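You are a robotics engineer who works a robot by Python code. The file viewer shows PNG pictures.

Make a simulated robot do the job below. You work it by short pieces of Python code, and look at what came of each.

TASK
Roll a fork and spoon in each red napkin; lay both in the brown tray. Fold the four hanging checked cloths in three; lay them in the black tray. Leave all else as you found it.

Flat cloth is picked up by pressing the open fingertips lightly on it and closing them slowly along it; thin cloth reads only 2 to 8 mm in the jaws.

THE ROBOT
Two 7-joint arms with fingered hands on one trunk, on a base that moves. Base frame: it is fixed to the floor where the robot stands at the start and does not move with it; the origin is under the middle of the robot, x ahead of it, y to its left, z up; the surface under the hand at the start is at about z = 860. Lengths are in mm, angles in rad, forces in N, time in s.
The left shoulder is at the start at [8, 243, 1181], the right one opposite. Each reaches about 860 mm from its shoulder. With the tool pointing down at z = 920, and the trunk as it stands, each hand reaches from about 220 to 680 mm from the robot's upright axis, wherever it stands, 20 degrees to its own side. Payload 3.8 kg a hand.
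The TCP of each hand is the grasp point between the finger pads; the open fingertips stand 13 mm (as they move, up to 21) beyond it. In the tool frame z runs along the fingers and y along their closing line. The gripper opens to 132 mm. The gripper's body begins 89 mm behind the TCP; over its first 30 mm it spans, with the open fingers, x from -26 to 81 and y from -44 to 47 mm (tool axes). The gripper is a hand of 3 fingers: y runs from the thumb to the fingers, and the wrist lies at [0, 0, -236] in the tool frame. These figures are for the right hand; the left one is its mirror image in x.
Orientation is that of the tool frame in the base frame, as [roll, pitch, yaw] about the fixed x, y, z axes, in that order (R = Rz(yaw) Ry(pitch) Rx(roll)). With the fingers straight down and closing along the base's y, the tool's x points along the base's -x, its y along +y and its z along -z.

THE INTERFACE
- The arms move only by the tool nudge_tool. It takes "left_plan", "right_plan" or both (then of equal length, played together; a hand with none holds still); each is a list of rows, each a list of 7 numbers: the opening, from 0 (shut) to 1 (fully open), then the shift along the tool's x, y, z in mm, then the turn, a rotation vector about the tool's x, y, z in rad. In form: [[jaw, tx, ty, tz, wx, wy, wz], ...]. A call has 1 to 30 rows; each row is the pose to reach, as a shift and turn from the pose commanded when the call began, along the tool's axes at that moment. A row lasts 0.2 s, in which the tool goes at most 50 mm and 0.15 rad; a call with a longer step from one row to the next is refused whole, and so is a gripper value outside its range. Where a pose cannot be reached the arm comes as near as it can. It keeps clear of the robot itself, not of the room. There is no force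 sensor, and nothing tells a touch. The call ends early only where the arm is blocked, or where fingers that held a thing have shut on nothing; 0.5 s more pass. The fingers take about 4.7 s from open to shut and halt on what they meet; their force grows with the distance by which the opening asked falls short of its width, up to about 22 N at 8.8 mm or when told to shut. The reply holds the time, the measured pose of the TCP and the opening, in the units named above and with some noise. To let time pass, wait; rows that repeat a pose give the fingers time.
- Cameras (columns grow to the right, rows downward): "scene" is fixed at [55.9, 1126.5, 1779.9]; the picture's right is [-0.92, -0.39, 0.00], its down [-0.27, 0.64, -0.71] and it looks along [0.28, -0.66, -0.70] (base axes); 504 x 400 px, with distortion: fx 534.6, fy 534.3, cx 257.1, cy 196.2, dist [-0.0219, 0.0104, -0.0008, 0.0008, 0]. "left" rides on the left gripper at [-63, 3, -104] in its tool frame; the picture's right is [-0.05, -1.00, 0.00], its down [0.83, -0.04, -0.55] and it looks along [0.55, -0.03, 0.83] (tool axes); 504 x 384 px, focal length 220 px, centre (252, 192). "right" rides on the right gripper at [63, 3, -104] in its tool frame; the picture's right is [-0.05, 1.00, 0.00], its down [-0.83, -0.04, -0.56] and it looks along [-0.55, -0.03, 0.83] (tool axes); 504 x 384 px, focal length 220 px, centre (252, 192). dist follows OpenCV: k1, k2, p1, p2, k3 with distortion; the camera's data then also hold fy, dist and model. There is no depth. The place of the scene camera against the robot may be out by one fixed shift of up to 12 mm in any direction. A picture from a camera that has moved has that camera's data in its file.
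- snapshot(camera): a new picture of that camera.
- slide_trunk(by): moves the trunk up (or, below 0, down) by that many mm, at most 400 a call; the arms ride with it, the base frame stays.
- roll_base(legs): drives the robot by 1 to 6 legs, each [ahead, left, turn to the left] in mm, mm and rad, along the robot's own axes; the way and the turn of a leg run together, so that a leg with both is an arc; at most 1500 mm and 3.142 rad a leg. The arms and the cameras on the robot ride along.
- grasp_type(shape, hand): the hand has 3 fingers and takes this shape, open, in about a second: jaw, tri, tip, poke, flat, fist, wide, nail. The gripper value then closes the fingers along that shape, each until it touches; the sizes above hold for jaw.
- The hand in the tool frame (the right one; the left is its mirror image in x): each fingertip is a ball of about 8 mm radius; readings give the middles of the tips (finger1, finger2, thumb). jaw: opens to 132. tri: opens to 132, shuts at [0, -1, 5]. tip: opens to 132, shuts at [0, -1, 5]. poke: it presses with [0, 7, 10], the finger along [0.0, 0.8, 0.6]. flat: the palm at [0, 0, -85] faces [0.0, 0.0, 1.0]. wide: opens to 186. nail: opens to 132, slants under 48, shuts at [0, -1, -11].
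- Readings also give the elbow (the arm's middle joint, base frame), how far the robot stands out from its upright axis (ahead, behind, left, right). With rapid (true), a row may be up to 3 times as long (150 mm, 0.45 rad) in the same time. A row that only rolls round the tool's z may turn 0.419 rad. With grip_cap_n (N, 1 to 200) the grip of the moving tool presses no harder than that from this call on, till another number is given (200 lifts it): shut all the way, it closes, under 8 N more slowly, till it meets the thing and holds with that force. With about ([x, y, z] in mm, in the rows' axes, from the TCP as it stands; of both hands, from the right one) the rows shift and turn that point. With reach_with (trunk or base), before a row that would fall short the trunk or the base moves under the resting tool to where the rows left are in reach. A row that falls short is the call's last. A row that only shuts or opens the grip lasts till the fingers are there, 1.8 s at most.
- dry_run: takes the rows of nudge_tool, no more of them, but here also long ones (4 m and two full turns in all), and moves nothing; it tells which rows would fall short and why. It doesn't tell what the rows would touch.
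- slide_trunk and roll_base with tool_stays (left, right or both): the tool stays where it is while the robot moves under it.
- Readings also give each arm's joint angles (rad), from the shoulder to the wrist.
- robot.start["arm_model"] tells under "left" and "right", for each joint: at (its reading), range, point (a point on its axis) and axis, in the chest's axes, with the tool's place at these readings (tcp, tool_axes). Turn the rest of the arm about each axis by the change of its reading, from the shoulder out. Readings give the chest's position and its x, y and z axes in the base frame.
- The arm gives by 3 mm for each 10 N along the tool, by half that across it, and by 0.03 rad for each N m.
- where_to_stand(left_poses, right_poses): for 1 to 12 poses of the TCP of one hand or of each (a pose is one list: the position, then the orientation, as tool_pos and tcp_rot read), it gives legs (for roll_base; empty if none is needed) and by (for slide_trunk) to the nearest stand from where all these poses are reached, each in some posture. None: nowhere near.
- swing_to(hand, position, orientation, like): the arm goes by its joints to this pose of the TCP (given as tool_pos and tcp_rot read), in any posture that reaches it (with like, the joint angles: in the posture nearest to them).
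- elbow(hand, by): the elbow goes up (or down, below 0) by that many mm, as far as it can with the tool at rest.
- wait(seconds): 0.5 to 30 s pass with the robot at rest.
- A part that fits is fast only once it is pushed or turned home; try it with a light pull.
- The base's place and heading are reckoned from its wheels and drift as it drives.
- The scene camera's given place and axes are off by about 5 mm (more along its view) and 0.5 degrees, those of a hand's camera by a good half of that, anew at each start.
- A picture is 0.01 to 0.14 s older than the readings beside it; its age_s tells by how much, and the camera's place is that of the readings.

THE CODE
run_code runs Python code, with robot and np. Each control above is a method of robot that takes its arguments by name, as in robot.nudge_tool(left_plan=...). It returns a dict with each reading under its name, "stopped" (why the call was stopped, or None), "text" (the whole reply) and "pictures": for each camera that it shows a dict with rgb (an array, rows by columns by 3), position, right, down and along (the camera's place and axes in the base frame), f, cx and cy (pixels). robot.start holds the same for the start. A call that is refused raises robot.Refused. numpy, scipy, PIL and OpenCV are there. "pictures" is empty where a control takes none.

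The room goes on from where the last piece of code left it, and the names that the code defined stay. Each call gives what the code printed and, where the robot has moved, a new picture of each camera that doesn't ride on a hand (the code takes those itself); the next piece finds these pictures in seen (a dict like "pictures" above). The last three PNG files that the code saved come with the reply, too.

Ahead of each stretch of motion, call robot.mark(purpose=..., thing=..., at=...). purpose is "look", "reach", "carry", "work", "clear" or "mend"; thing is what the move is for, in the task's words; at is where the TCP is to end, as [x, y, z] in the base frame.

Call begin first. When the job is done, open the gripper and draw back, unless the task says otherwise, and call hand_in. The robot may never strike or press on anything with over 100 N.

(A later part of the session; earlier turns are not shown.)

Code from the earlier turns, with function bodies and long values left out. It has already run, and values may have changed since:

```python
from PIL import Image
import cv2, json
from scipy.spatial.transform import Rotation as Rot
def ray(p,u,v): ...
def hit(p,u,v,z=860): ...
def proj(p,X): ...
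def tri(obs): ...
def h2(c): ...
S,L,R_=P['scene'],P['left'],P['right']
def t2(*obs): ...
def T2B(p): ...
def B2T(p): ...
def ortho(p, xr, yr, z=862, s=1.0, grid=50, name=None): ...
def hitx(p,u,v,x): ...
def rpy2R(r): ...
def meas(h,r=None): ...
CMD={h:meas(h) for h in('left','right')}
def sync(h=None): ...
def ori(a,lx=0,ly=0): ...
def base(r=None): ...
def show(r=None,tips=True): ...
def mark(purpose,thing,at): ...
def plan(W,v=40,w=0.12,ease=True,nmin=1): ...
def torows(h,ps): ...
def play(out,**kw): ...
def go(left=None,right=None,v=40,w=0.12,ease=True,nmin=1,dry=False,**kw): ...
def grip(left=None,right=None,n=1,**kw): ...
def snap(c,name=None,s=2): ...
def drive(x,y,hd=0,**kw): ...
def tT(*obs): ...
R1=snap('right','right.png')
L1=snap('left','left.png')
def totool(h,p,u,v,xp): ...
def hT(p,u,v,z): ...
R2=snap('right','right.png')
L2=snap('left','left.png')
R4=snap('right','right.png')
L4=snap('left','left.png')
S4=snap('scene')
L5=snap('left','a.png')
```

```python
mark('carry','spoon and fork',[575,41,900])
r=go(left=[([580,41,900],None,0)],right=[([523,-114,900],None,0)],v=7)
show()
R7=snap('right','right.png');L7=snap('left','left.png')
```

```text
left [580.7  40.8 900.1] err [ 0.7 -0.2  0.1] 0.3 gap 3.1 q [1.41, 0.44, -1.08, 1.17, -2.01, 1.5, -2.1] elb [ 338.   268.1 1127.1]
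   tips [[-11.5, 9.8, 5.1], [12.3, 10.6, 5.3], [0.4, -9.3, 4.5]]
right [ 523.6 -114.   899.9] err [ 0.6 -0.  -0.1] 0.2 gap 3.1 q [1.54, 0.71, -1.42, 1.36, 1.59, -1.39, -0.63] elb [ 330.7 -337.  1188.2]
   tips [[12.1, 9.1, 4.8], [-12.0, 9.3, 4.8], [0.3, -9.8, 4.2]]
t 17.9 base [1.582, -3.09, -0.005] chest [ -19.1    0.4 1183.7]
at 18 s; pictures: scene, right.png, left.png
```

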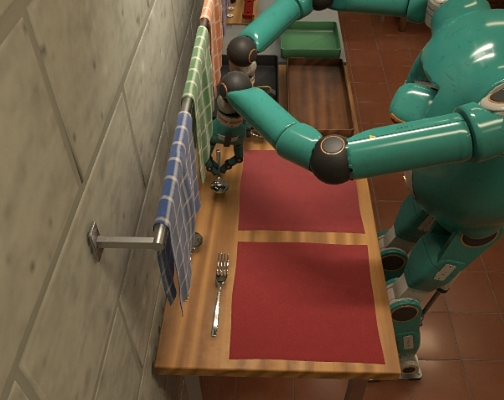

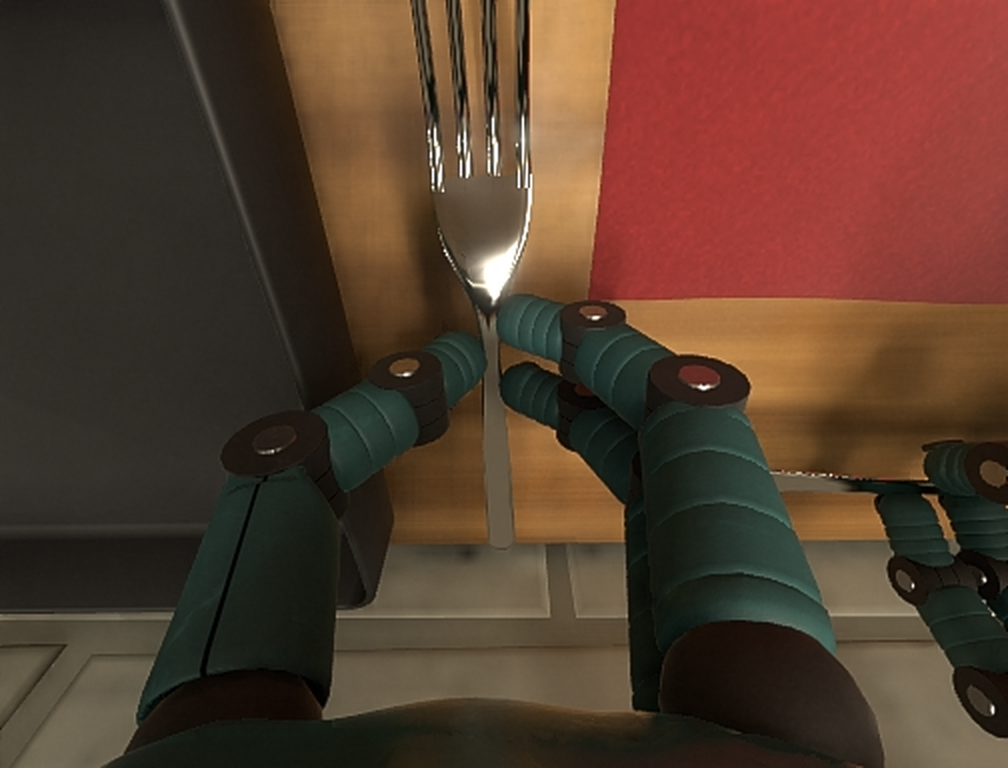

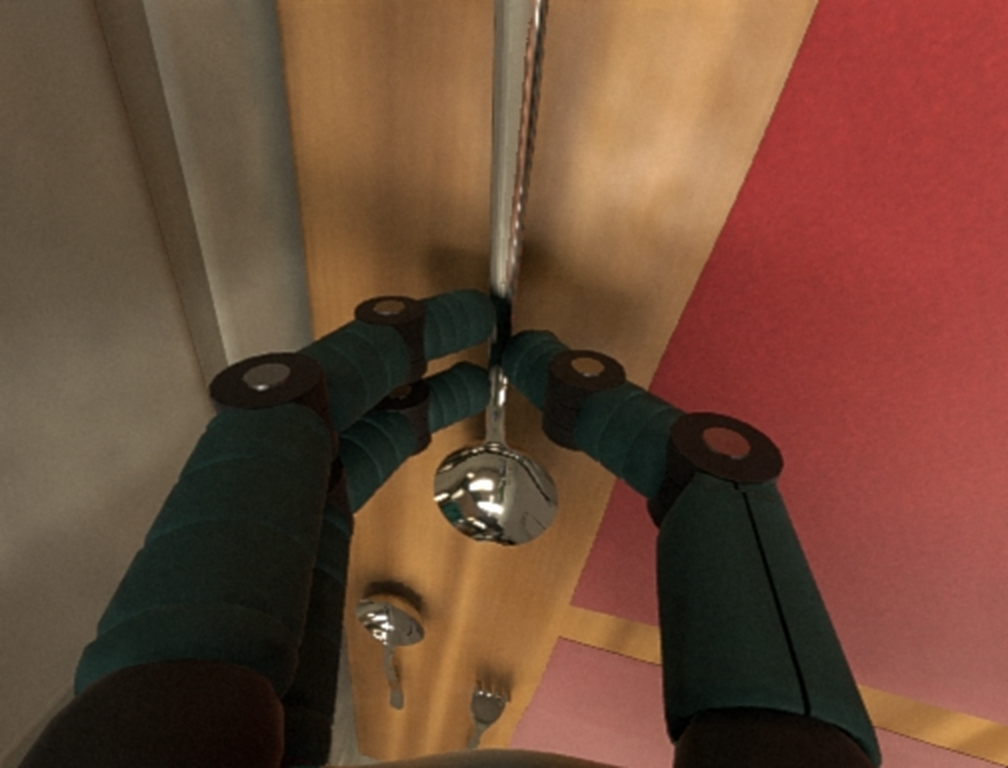

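```python
def zrot(a): return Rot.from_rotvec([0,0,np.radians(a)]).as_matrix()
RL=CMD['left'][1]
Lw=[([500,75,935],zrot(25)@RL,0),([420,90,940],zrot(88)@RL,0),([345,60,915],zrot(165)@RL,0),([338,54,895],zrot(176)@RL,0)]
Rw=[([505,-125,945],ori(95),0),([465,-150,950],ori(125),0),([425,-160,950],ori(170),0),([420,-160,950],ori(180),0)]
go(left=Lw,right=Rw,w=.135,dry=True)
mark('carry','spoon',[338,54,880])
r=go(left=Lw,right=Rw,w=.135);show()
L8=snap('left','left.png');R8=snap('right','right.png')
```

```text
24 rows; every row is in reach
left fingertips at the last pose, as now bent (base frame): [[281.0, 181.0, 892.0], [289.0, 158.0, 891.0], [303.0, 176.0, 889.0]]
right fingertips at the last pose, as now bent (base frame): [[446.0, -10.0, 945.0], [437.0, 12.0, 945.0], [459.0, 8.0, 946.0]]
STOPPED stopped in row 24 (left hand): the held thing left the tool; the commanded pose is now the measured one
clock: 22.9
left_tool_pos: [296.3, 175.8, 901.3]
left_tcp_rot: [2.936, 0.019, -1.251]
left_finger_gap: 0.0
left_shape: jaw
left_fingertips: [[-11.7, 4.1, 3.7], [12.0, 5.5, 4.3], [0.1, -3.4, 1.9]]
left_joint angles: [1.456, 0.702, -1.321, 1.874, -1.497, 1.538, 1.405]
left_elbow: [182.0, 436.9, 1161.9]
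right_tool_pos: [451.2, 4.9, 950.0]
right_tcp_rot: [-3.14, -0.002, -1.242]
right_finger_gap: 3.1
right_shape: jaw
right_fingertips: [[12.1, 9.1, 4.8], [-12.0, 9.3, 4.8], [0.3, -9.8, 4.2]]
right_joint angles: [1.532, 1.033, -1.34, 1.913, 1.611, -1.452, -1.899]
right_elbow: [421.0, -290.8, 1220.0]
left joints allow a turn about the tool's z of: [4.363, -1.571]
right joints allow a turn about the tool's z of: [4.887, -1.047]
trunk travel left (down, up): [-482.0, 0.0]
robot x, y, heading: [2.6, -2.3, 0.369]
stands out: [480.0, 280.0, 400.0, 490.0]
chest position: [-18.1, -6.6, 1183.7]
chest axes: [[0.9253, 0.3599, -0.1198], [-0.3625, 0.932, -0.0001], [0.1116, 0.0435, 0.9928]]
stopped in row 24 (left hand): the held thing left the tool; the commanded pose is now the measured one
STOPPED stopped in row 24 (left hand): the held thing left the tool; the commanded pose is now the measured one
left [340.   55.6 901.3] err [2.  1.6 6.3] 3.0 gap 0.0 q [1.46, 0.7, -1.32, 1.87, -1.5, 1.54, 1.41] elb [ 328.9  340.4 1161.9]
   tips [[-11.7, 4.1, 3.7], [12.0, 5.5, 4.3], [0.1, -3.4, 1.9]]
right [ 421.9 -160.1  950. ] err [ 1.9 -0.1  0. ] 2.6 gap 3.1 q [1.53, 1.03, -1.34, 1.91, 1.61, -1.45, -1.9] elb [ 285.9 -424.4 1220. ]
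   tips [[12.1, 9.1, 4.8], [-12.0, 9.3, 4.8], [0.3, -9.8, 4.2]]
t 22.9 base [1.582, -3.09, -0.005] chest [ -19.3    0.5 1183.7]
at 23 s; pictures: scene, left.png, right.png
```

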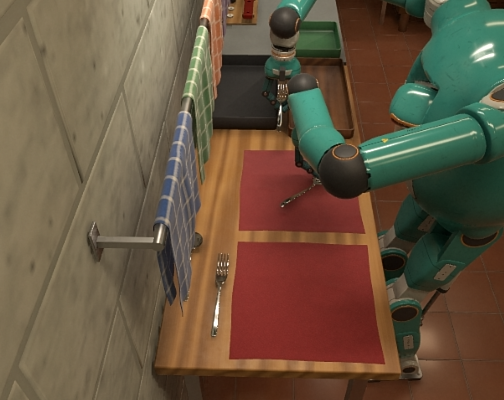

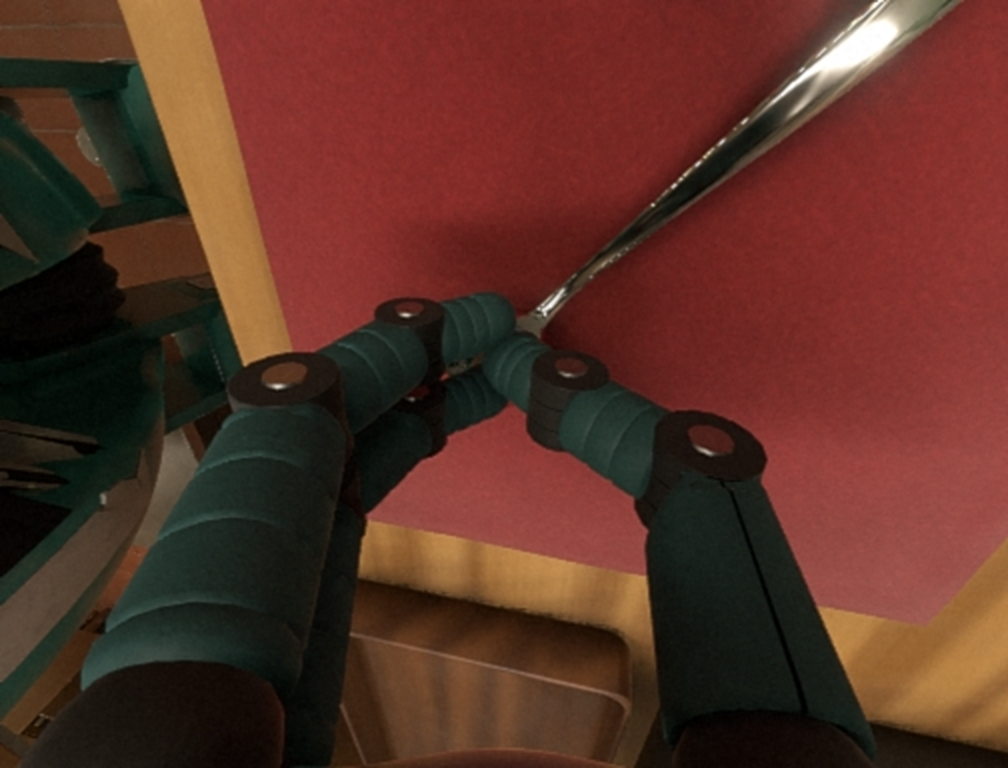

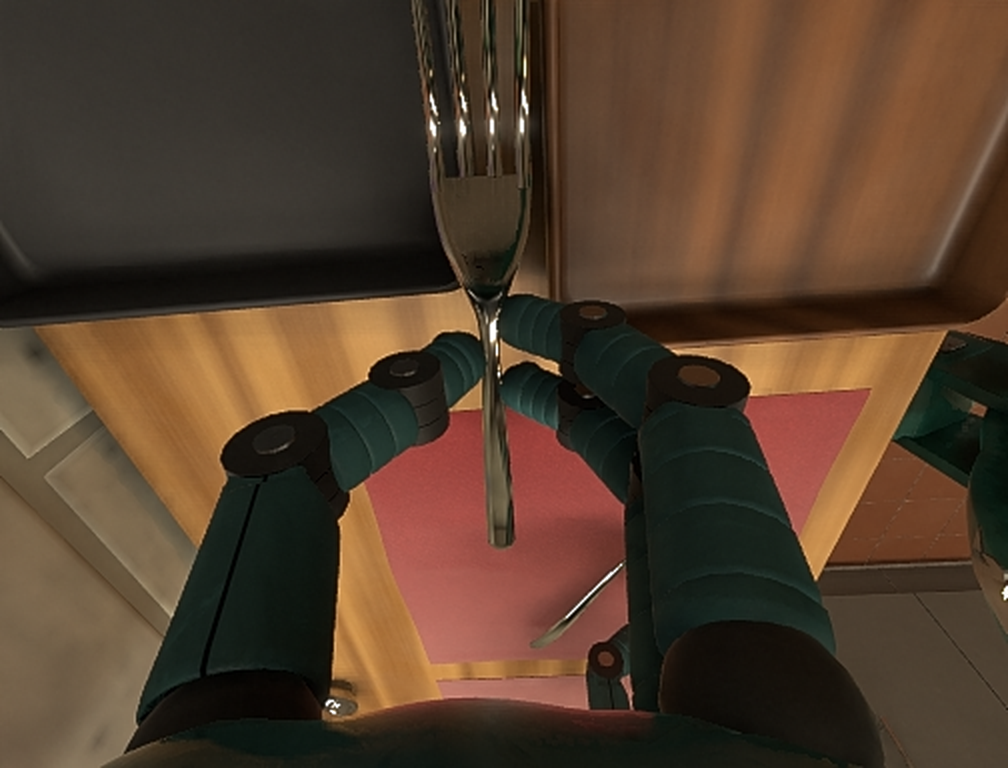

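```python
sync()
_play=play
def play(out,**kw):
    r=_play(out,**kw)
    if r.get('stopped'): sync()
    return r
for uv,z in [((535,322),873),((590,272),877),((700,178),874),((920,5),866)]: print(hT(L8,*uv,z))
print(hT(R8,533,646,864),hT(R8,622,565,874))
print('n2 corners',hT(L8,928,625,862),hT(R8,871,389,862),hT(R8,430,663,862),hT(L8,205,0,862),hT(L8,288,345,862))
S8=snap('scene');ortho(S8,(200,600),(-150,260),z=865,s=2,name='a.png');
```

```text
[344.4  56.4 873. ]
[360.2  75.2 877. ]
[385.1 100.1 874. ]
[423.3 133.9 866. ]
[432.3 174.  864. ] [364.9  50.4 874. ]
n2 corners [520.4 -75.2 862. ] [238.8 -73.5 862. ] [527.2 200.2 862. ] [246.  140.7 862. ] [240.6  31.8 862. ]
at 23 s; pictures: a.png
```

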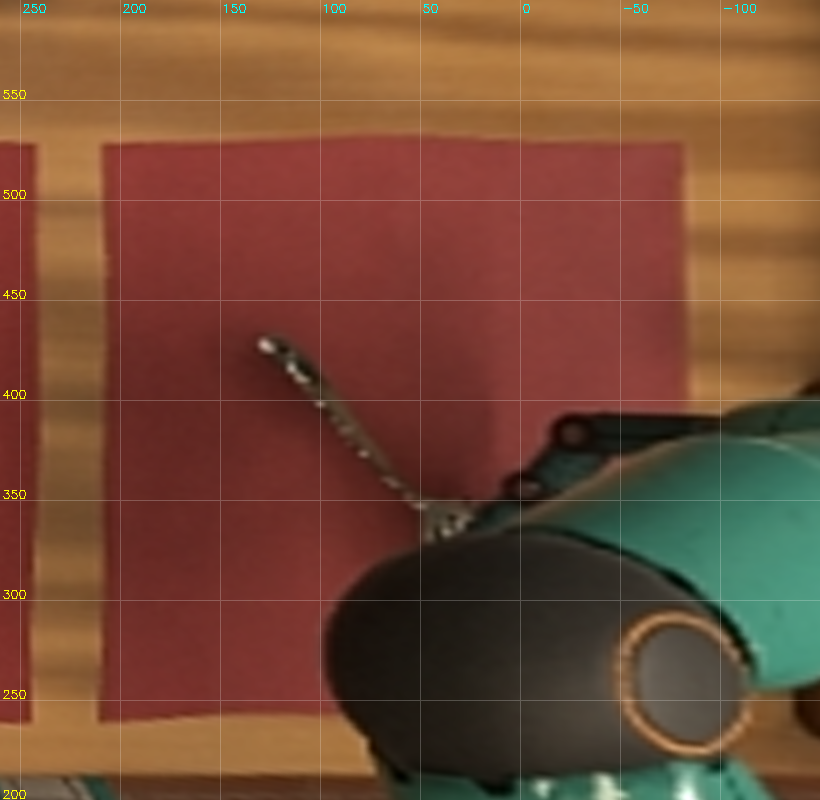

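```python
mark('mend','spoon',[391,105,878])
r=go(left=[([360,75,915],ori(165,6),.18),([391,105,905],ori(137),.2)],v=20,w=.12);show(tips=False)
L9=snap('left','left.png')
print('end',tri([(S8,*proj(S8,T2B([428,128,865]))[0][0]),(R8,h2(533),h2(646))]))
ortho(L9,(280,480),(0,200),z=872,s=4,grid=20,name='a.png');
```

```text
left [390.7 105.3 905.5] err [-0.3  0.3  0.5] 0.2 gap 27.0 q [1.43, 0.87, -1.31, 1.97, -1.67, 1.47, 0.64] elb [ 307.9  390.7 1174.9]
right [ 422.2 -160.4  949.9] err [ 0.3 -0.3 -0.1] 0.2 gap 2.9 q [1.53, 1.03, -1.34, 1.91, 1.61, -1.45, -1.9] elb [ 286.1 -423.5 1220.9]
t 25.0 base [1.582, -3.09, -0.005] chest [ -19.1    0.2 1183.8]
end (array([348.3, 289.1, 879.4]), [1.2, 1.2])
at 25 s; pictures: scene, left.png, a.png
```

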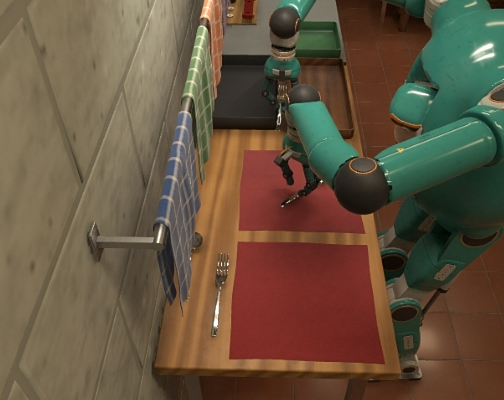

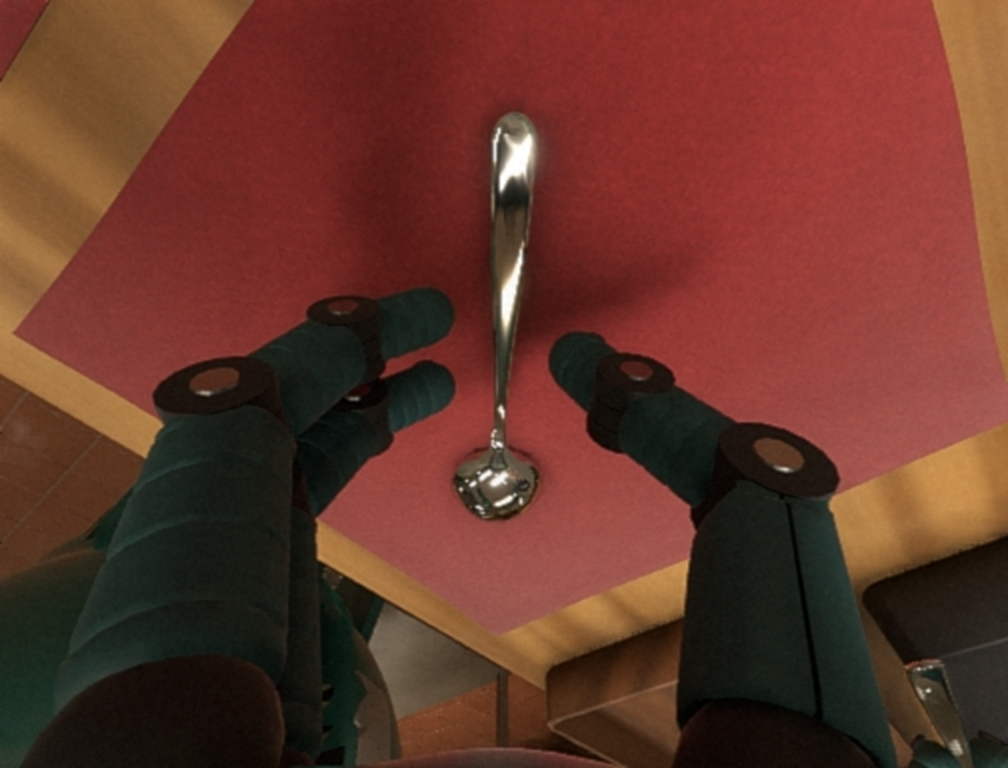

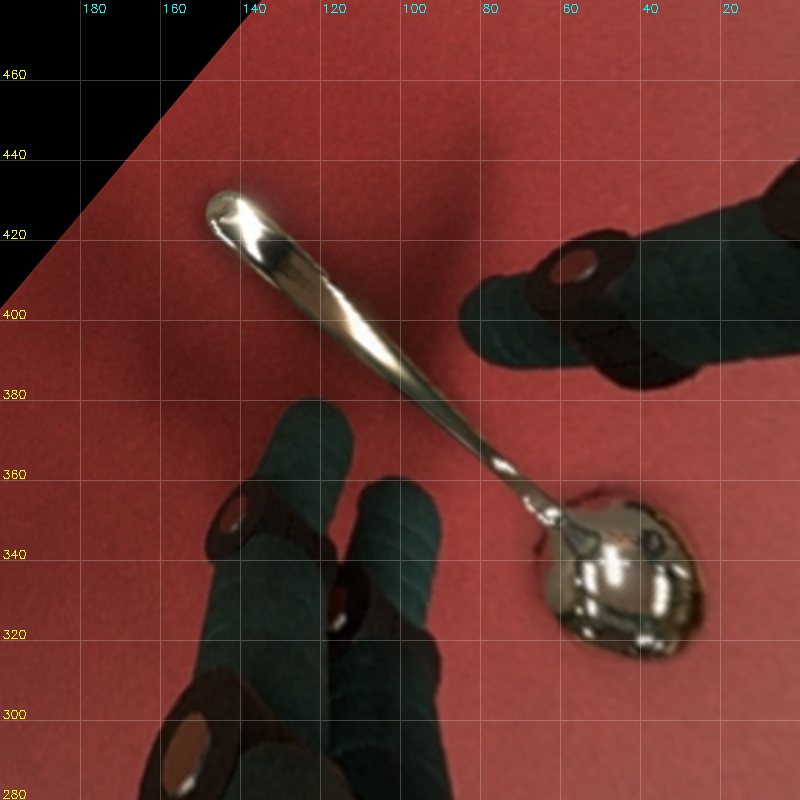

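```python
r=go(left=[([392,106,877],None,.17)],v=9);show(tips=False)
r=grip(left=0,grip_cap_n=8);show()
r=go(left=[([392,106,892],None,0)],v=6);show()
L9=snap('left','left.png');R9=snap('right','right.png')
```

```text
left [392.1 106.3 877.5] err [0.1 0.3 0.5] 0.2 gap 22.9 q [1.39, 0.85, -1.34, 1.94, -1.73, 1.43, 0.63] elb [ 307.3  389.7 1159.9]
right [ 422.1 -160.1  950. ] err [ 0.2 -0.1  0. ] 0.2 gap 2.9 q [1.53, 1.03, -1.34, 1.91, 1.61, -1.45, -1.9] elb [ 286.1 -423.5 1220.9]
t 26.4 base [1.582, -3.09, -0.005] chest [ -19.3    0.4 1183.8]
left [392.1 106.3 877.7] err [0.1 0.3 0.7] 0.2 gap 0.0 q [1.39, 0.85, -1.34, 1.94, -1.73, 1.43, 0.63] elb [ 307.3  389.7 1159.9]
   tips [[-12.1, 4.3, 4.5], [11.9, 2.3, 3.9], [-0.2, -6.4, 3.7]]
right [ 422.1 -160.3  949.9] err [ 0.2 -0.2 -0.1] 0.2 gap 3.1 q [1.53, 1.03, -1.34, 1.91, 1.61, -1.45, -1.9] elb [ 286.1 -423.5 1220.9]
   tips [[11.7, 9.4, 4.8], [-12.0, 9.3, 4.8], [0.3, -9.8, 4.2]]
t 28.4 base [1.582, -3.09, -0.005] chest [ -19.2    0.3 1183.8]
left [392.1 106.5 892.2] err [0.1 0.5 0.2] 0.2 gap 0.0 q [1.41, 0.86, -1.32, 1.95, -1.7, 1.45, 0.63] elb [ 307.8  390.7 1166.8]
   tips [[-12.1, 4.3, 4.5], [11.9, 2.3, 3.9], [-0.6, -6.0, 2.5]]
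right [ 422.1 -160.3  950. ] err [ 0.2 -0.2  0. ] 0.2 gap 3.1 q [1.53, 1.03, -1.34, 1.91, 1.61, -1.45, -1.9] elb [ 286.1 -423.5 1220.9]
   tips [[11.7, 9.4, 4.8], [-12.0, 9.3, 4.8], [0.3, -9.8, 4.2]]
t 29.4 base [1.582, -3.09, -0.005] chest [ -19.2    0.3 1183.8]
at 29 s; pictures: scene, left.png, right.png
```

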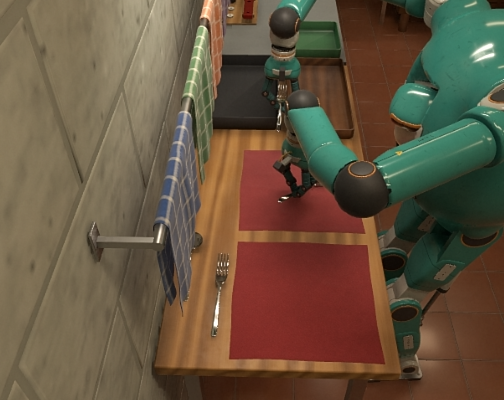

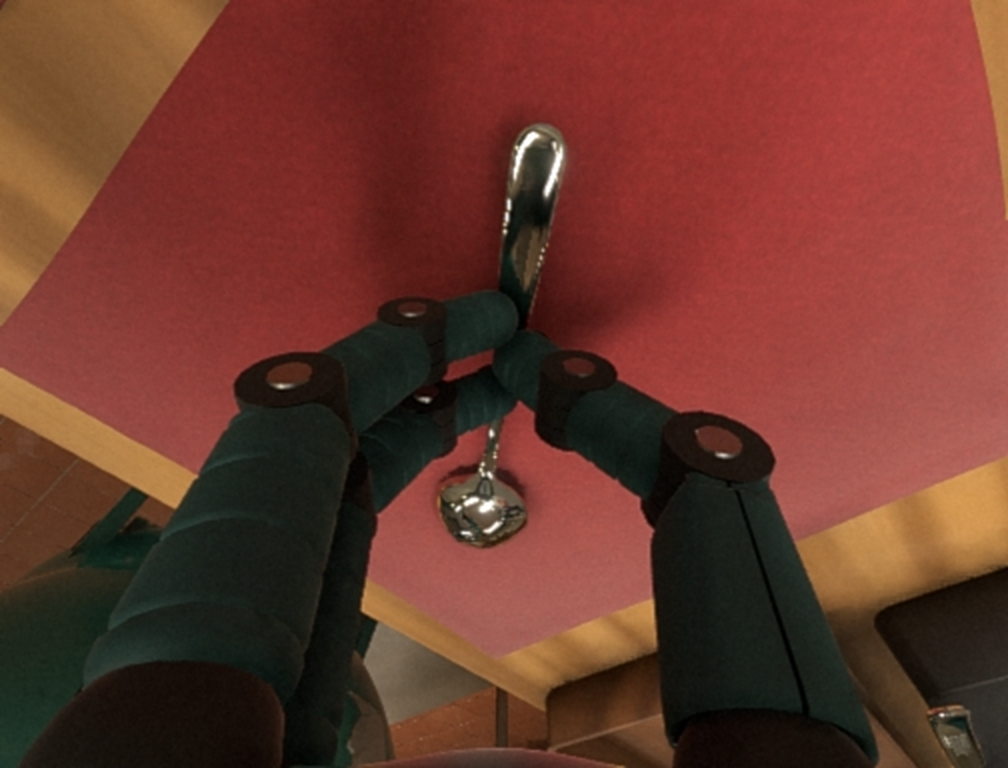

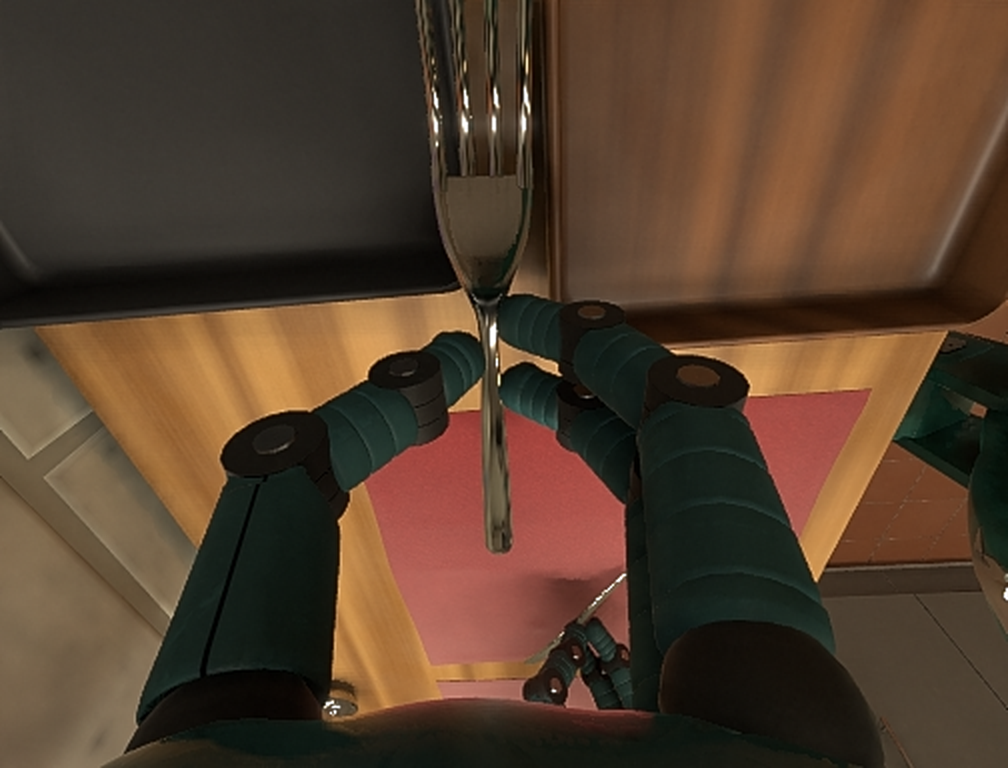

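```python
S9=snap('scene');L9=snap('left');R9=snap('right')
Image.fromarray(S9['rgb'][165:215,265:335]).resize((980,700),Image.BICUBIC).save('a.png')
Image.fromarray(L9['rgb'][215:290,205:280]).resize((750,750),Image.BICUBIC).save('b.png')
Image.fromarray(R9['rgb'][270:350,245:325]).resize((800,800),Image.BICUBIC).save('c.png')
print(hT(L9,541,124,872),hT(L9,484,510,870),hT(L9,488,470,870))
```

```text
[435.2 143.  872. ] [331.5  47.2 870. ] [348.1  63.5 870. ]
at 29 s; pictures: a.png, b.png, c.png
```

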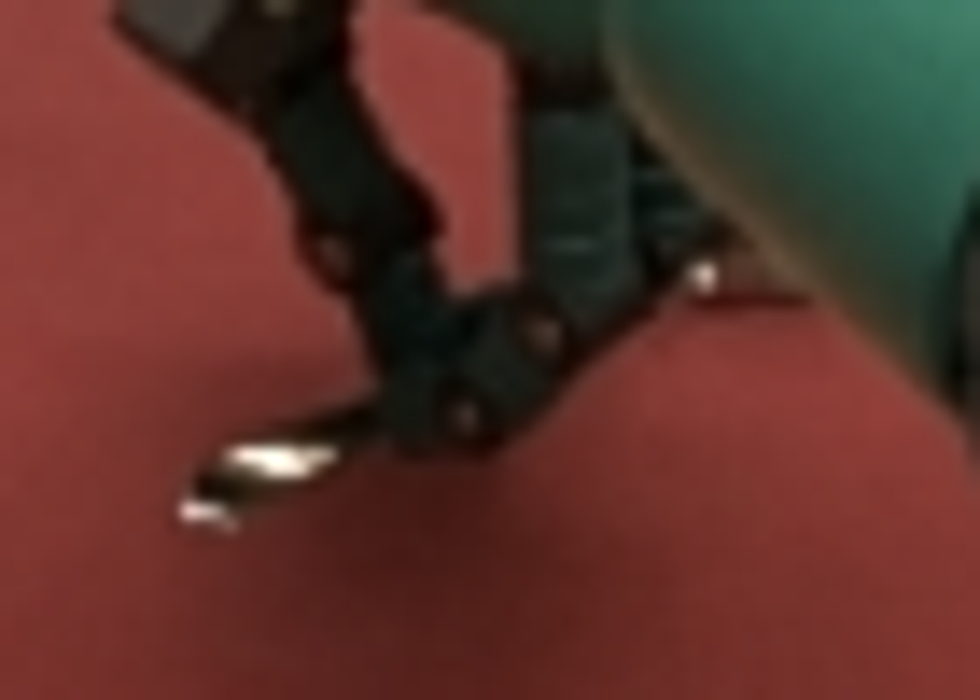

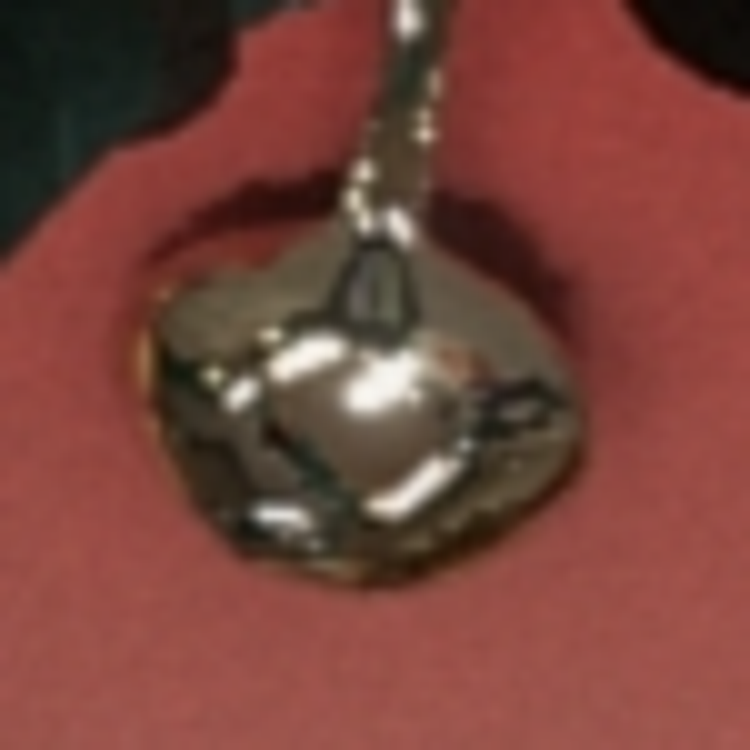

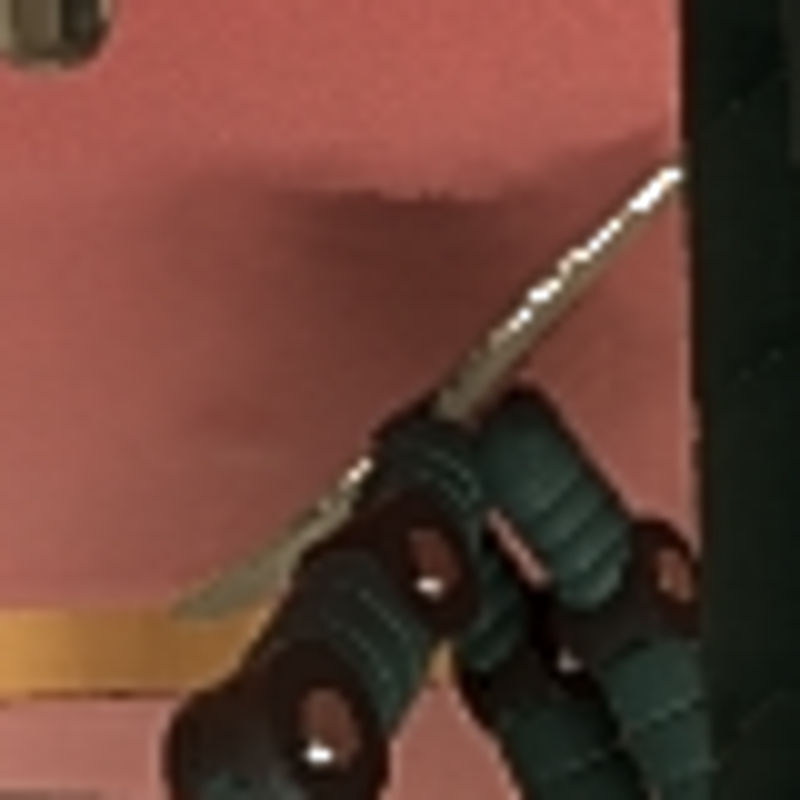

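```python
def triT(obs):
    X,e=tri(obs);return B2T(X),e
print(triT([(L9,h2(541),h2(124)),(R9,245+17.5-.5,270+61-.5)]),triT([(L9,h2(541),h2(124)),(S9,278.1,200.8)]),triT([(R9,262,330.5),(S9,278.1,200.8)]))
ortho(S9,(200,600),(-150,260),z=864,s=2,name='a.png');
def enh(im):
    g=im.astype(float)[...,0];g=cv2.GaussianBlur(g,(0,0),1.0);lo,hi=np.percentile(g,[15,97]);return np.clip((g-lo)/(hi-lo)*255,0,255).astype(np.uint8)
Image.fromarray(enh(L9['rgb'])).resize((1008,768),Image.BICUBIC).save('b.png')
```

```text
(array([437.1, 144.3, 888.7]), [2.2, 2.2]) (array([436.3, 145.3, 899.2]), [1.7, 1.7]) (array([438.3, 137.6, 891.8]), [0.6, 0.6])
at 29 s; pictures: a.png, b.png
```

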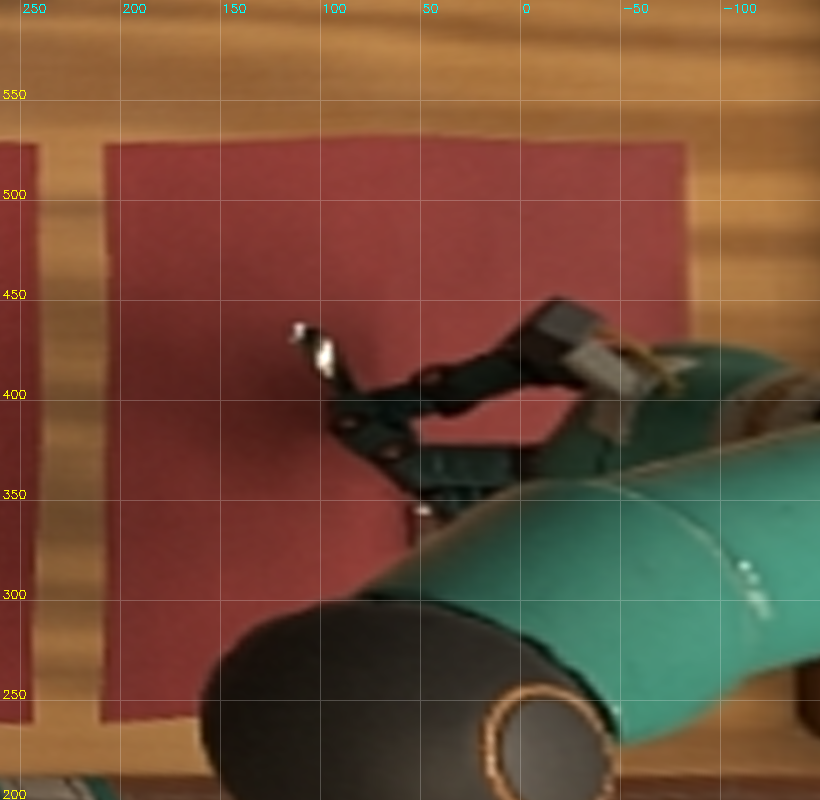

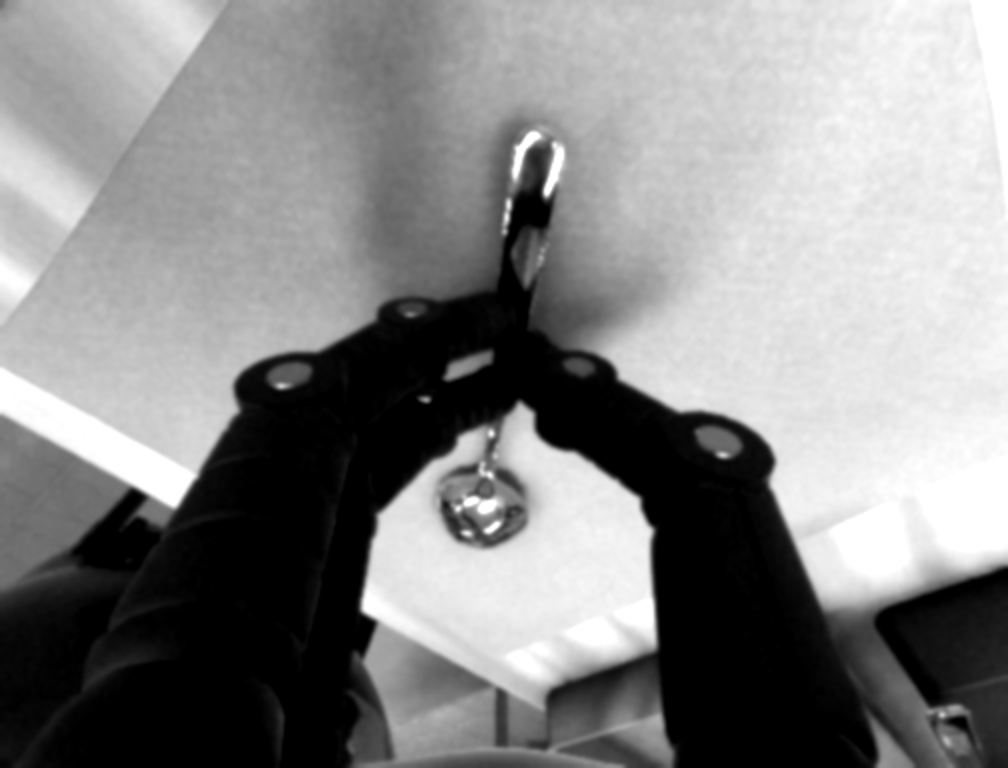

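```python
r=go(left=[([393,105,884],None,.22)],v=3);show()
S9=snap('scene');L10=snap('left','left.png');R10=snap('right')
Image.fromarray(R10['rgb'][270:350,245:325]).resize((800,800),Image.BICUBIC).save('c.png')
```

```text
left [393.3 105.  884.8] err [0.3 0.  0.8] 0.2 gap 27.2 q [1.4, 0.85, -1.33, 1.94, -1.71, 1.44, 0.63] elb [ 307.9  388.4 1162.9]
   tips [[-12.7, 22.2, 5.0], [11.9, 22.0, 4.9], [0.1, -23.0, 4.6]]
right [ 422.1 -160.3  950. ] err [ 0.2 -0.2  0. ] 0.2 gap 3.1 q [1.53, 1.03, -1.34, 1.91, 1.61, -1.45, -1.9] elb [ 286.1 -423.5 1220.9]
   tips [[11.7, 9.4, 4.8], [-12.0, 9.3, 4.8], [0.3, -9.8, 4.2]]
t 30.5 base [1.582, -3.09, -0.005] chest [ -19.2    0.3 1183.8]
at 30 s; pictures: scene, left.png, c.png
```

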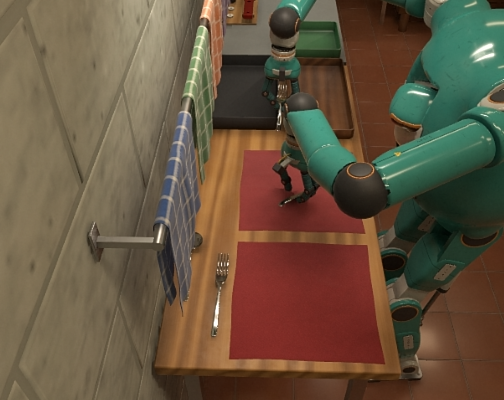

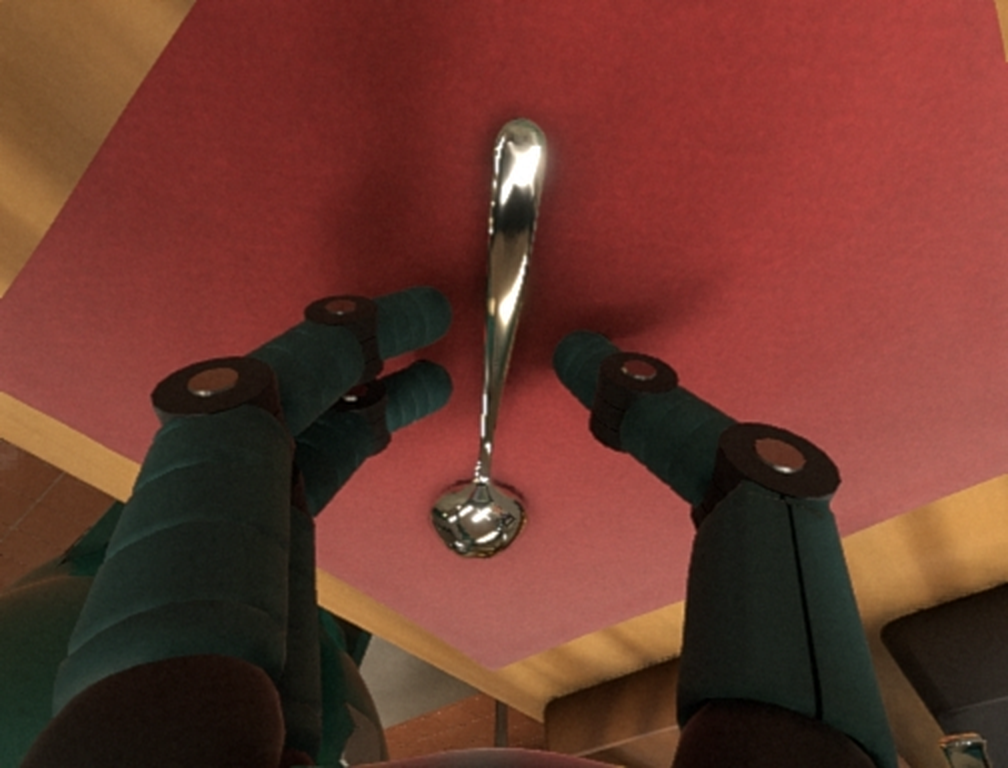

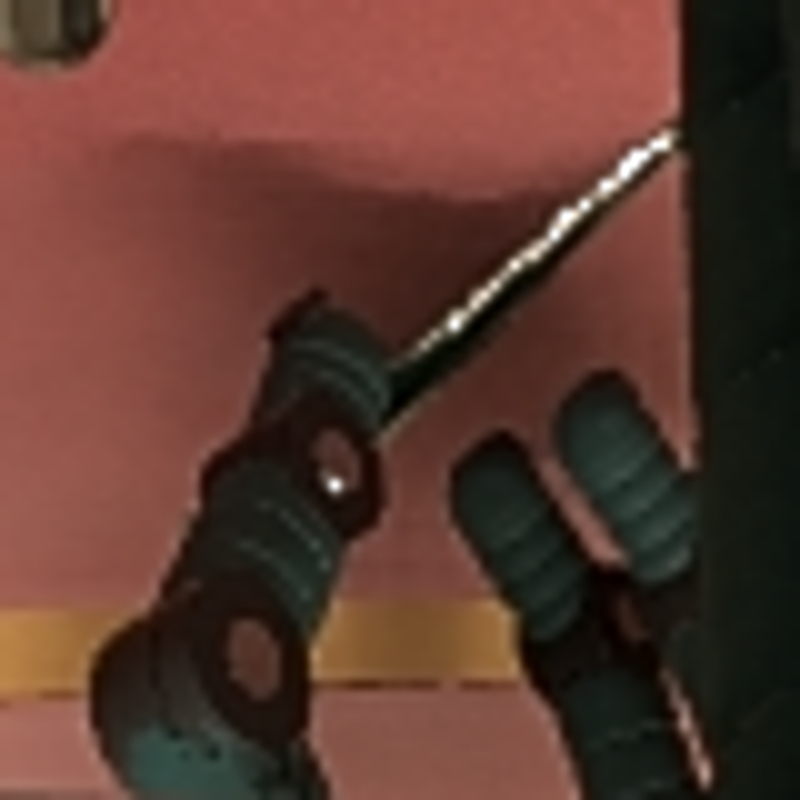

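```python
e=hT(L10,521,119,880);n=hT(L10,483,480,866);m=hT(L10,508,270,875);print(e,m,n,np.linalg.norm(e-n))
d=(e-n)[:2];d/=np.linalg.norm(d);aS=np.degrees(np.arctan2(d[1],d[0]))+90;g=e[:2]-36*d;print(aS,g)
r=go(left=[([*g,881],ori(aS),.2),([*g,876],ori(aS),.16)],v=8);show(tips=False)
L11=snap('left','a.png')
r=grip(left=0,grip_cap_n=12);show()
L11=snap('left','left.png')
```

```text
[433.3 146.4 880. ] [409.2 121.9 875. ] [346.3  61.8 866. ] 122.17396424350561
134.23227200730585 [407.5 121.3]
left [407.4 121.5 876.4] err [-0.   0.2  0.4] 0.2 gap 21.2 q [1.38, 0.88, -1.33, 1.9, -1.72, 1.42, 0.51] elb [ 303.3  397.9 1161.1]
right [ 422.1 -160.3  950. ] err [ 0.2 -0.2  0. ] 0.2 gap 3.1 q [1.53, 1.03, -1.34, 1.91, 1.61, -1.45, -1.9] elb [ 286.1 -423.5 1220.9]
t 31.9 base [1.582, -3.09, -0.005] chest [ -19.3    0.4 1183.8]
left [407.5 121.2 876.7] err [ 0.  -0.1  0.7] 0.2 gap 5.9 q [1.38, 0.88, -1.33, 1.9, -1.72, 1.42, 0.51] elb [ 303.3  397.9 1161.1]
   tips [[-12.1, 10.3, 5.1], [11.8, 10.4, 4.3], [0.4, -10.8, 3.8]]
right [ 422.1 -160.3  950. ] err [ 0.2 -0.2  0. ] 0.2 gap 3.1 q [1.53, 1.03, -1.34, 1.91, 1.61, -1.45, -1.9] elb [ 286.1 -423.5 1220.9]
   tips [[11.7, 9.4, 4.8], [-12.0, 9.3, 4.8], [0.3, -9.8, 4.2]]
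t 33.3 base [1.582, -3.09, -0.005] chest [ -19.3    0.4 1183.8]
at 33 s; pictures: scene, a.png, left.png
```

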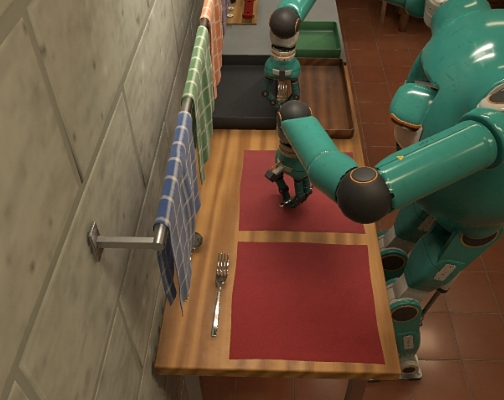

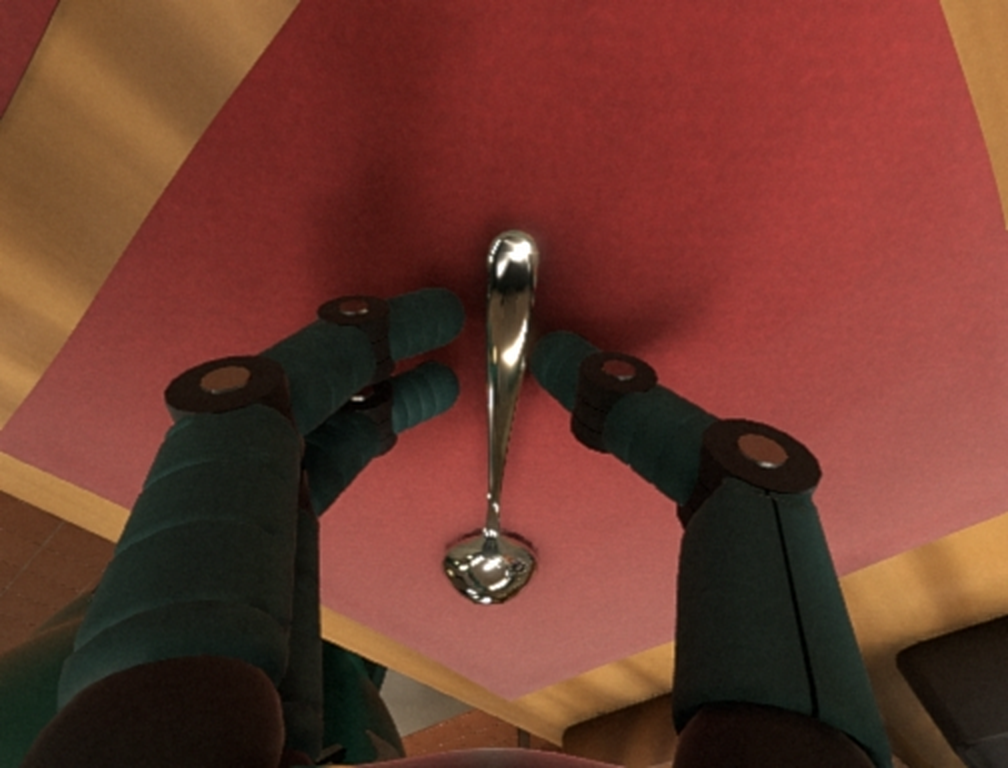

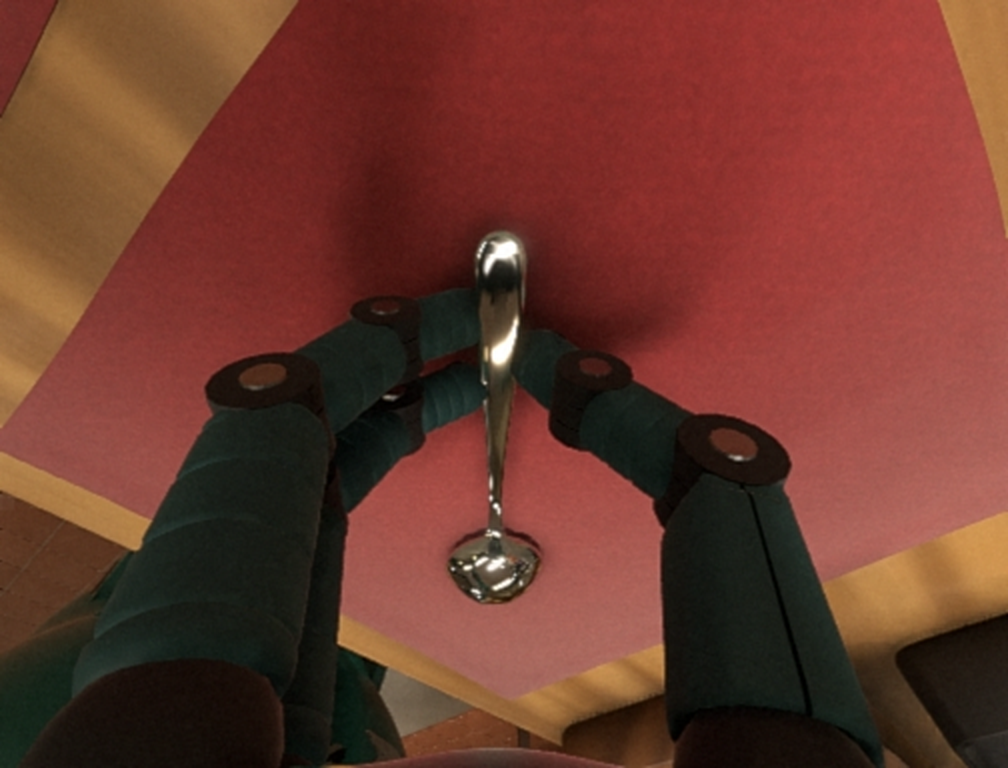

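```python
r=go(left=[([*g,897],None,0)],v=6);show()
L12=snap('left','left.png');R10=snap('right','right.png')
```

```text
left [407.2 121.4 896.4] err [-0.3  0.1 -0.6] 0.2 gap 5.9 q [1.41, 0.9, -1.31, 1.91, -1.68, 1.45, 0.52] elb [ 303.4  398.9 1171. ]
   tips [[-11.7, 8.3, 3.3], [12.0, 11.3, 3.9], [-0.3, -10.6, 2.8]]
right [ 422.1 -160.3  949.9] err [ 0.2 -0.2 -0.1] 0.2 gap 2.5 q [1.53, 1.03, -1.34, 1.91, 1.61, -1.45, -1.9] elb [ 286.1 -423.5 1220.9]
   tips [[11.7, 9.4, 4.8], [-11.9, 10.2, 5.1], [0.3, -9.8, 4.2]]
t 35.3 base [1.582, -3.09, -0.005] chest [ -19.3    0.4 1183.8]
at 35 s; pictures: scene, left.png, right.png
```

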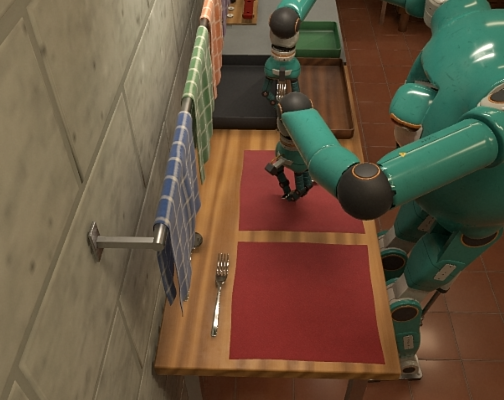

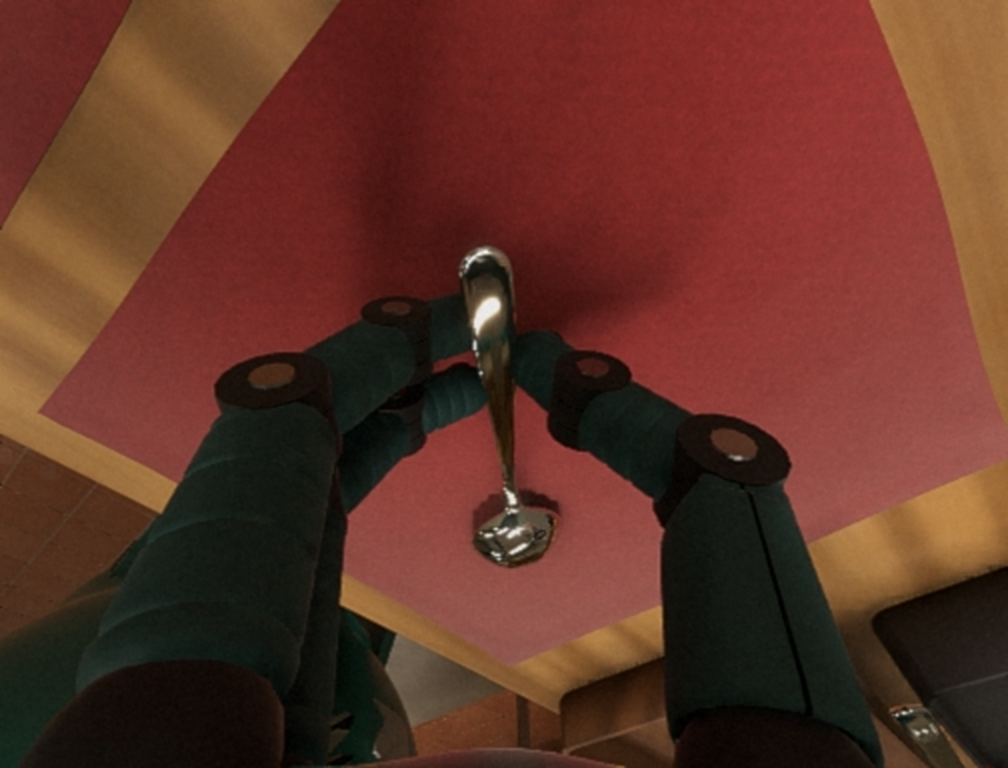

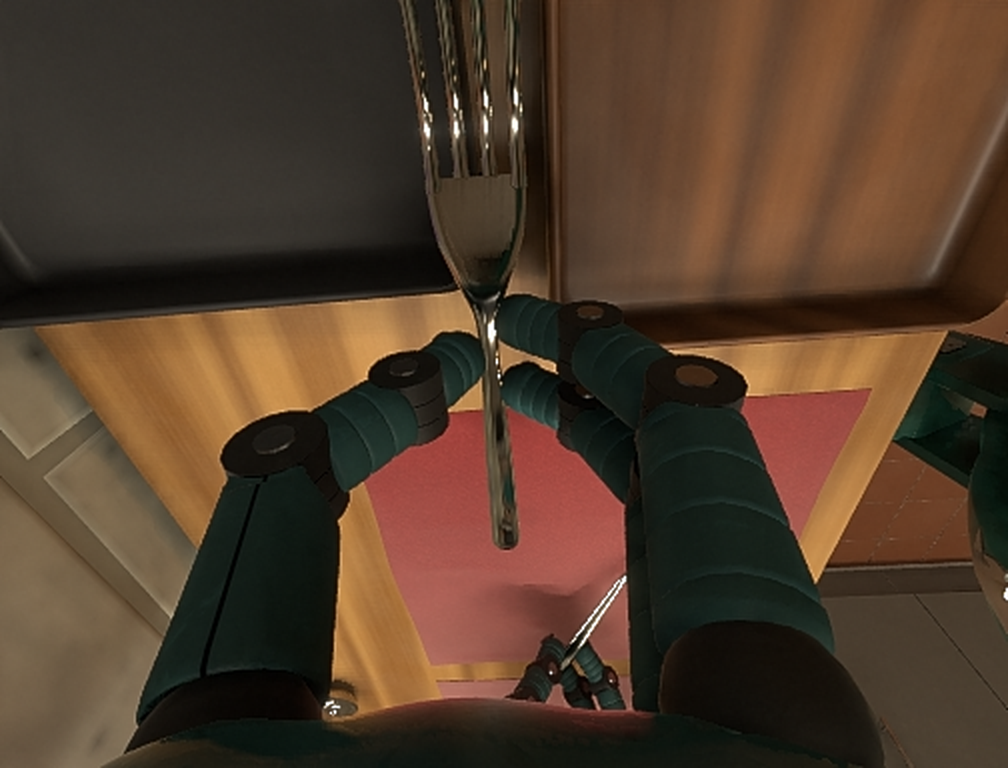

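```python
r=go(left=[([375,130,893],ori(152),0),([338,125,890],ori(176),0)],v=12,w=.1);show()
L12=snap('left','left.png');R10=snap('right','right.png')
```

```text
left [338.2 125.5 889.4] err [ 0.2  0.5 -0.6] 0.1 gap 5.9 q [1.35, 0.95, -1.31, 2.17, -1.74, 1.47, 1.44] elb [ 290.4  417.9 1162.2]
   tips [[-12.1, 7.9, 4.8], [12.0, 11.3, 3.9], [-0.3, -10.6, 2.8]]
right [ 422.  -160.2  950. ] err [ 0.1 -0.2  0. ] 0.2 gap 2.5 q [1.53, 1.03, -1.34, 1.91, 1.61, -1.45, -1.9] elb [ 286.1 -423.5 1220.9]
   tips [[11.7, 9.4, 4.8], [-11.8, 8.7, 4.7], [0.3, -9.8, 4.2]]
t 37.6 base [1.582, -3.09, -0.007] chest [ -19.5    0.4 1183.9]
at 38 s; pictures: scene, left.png, right.png
```

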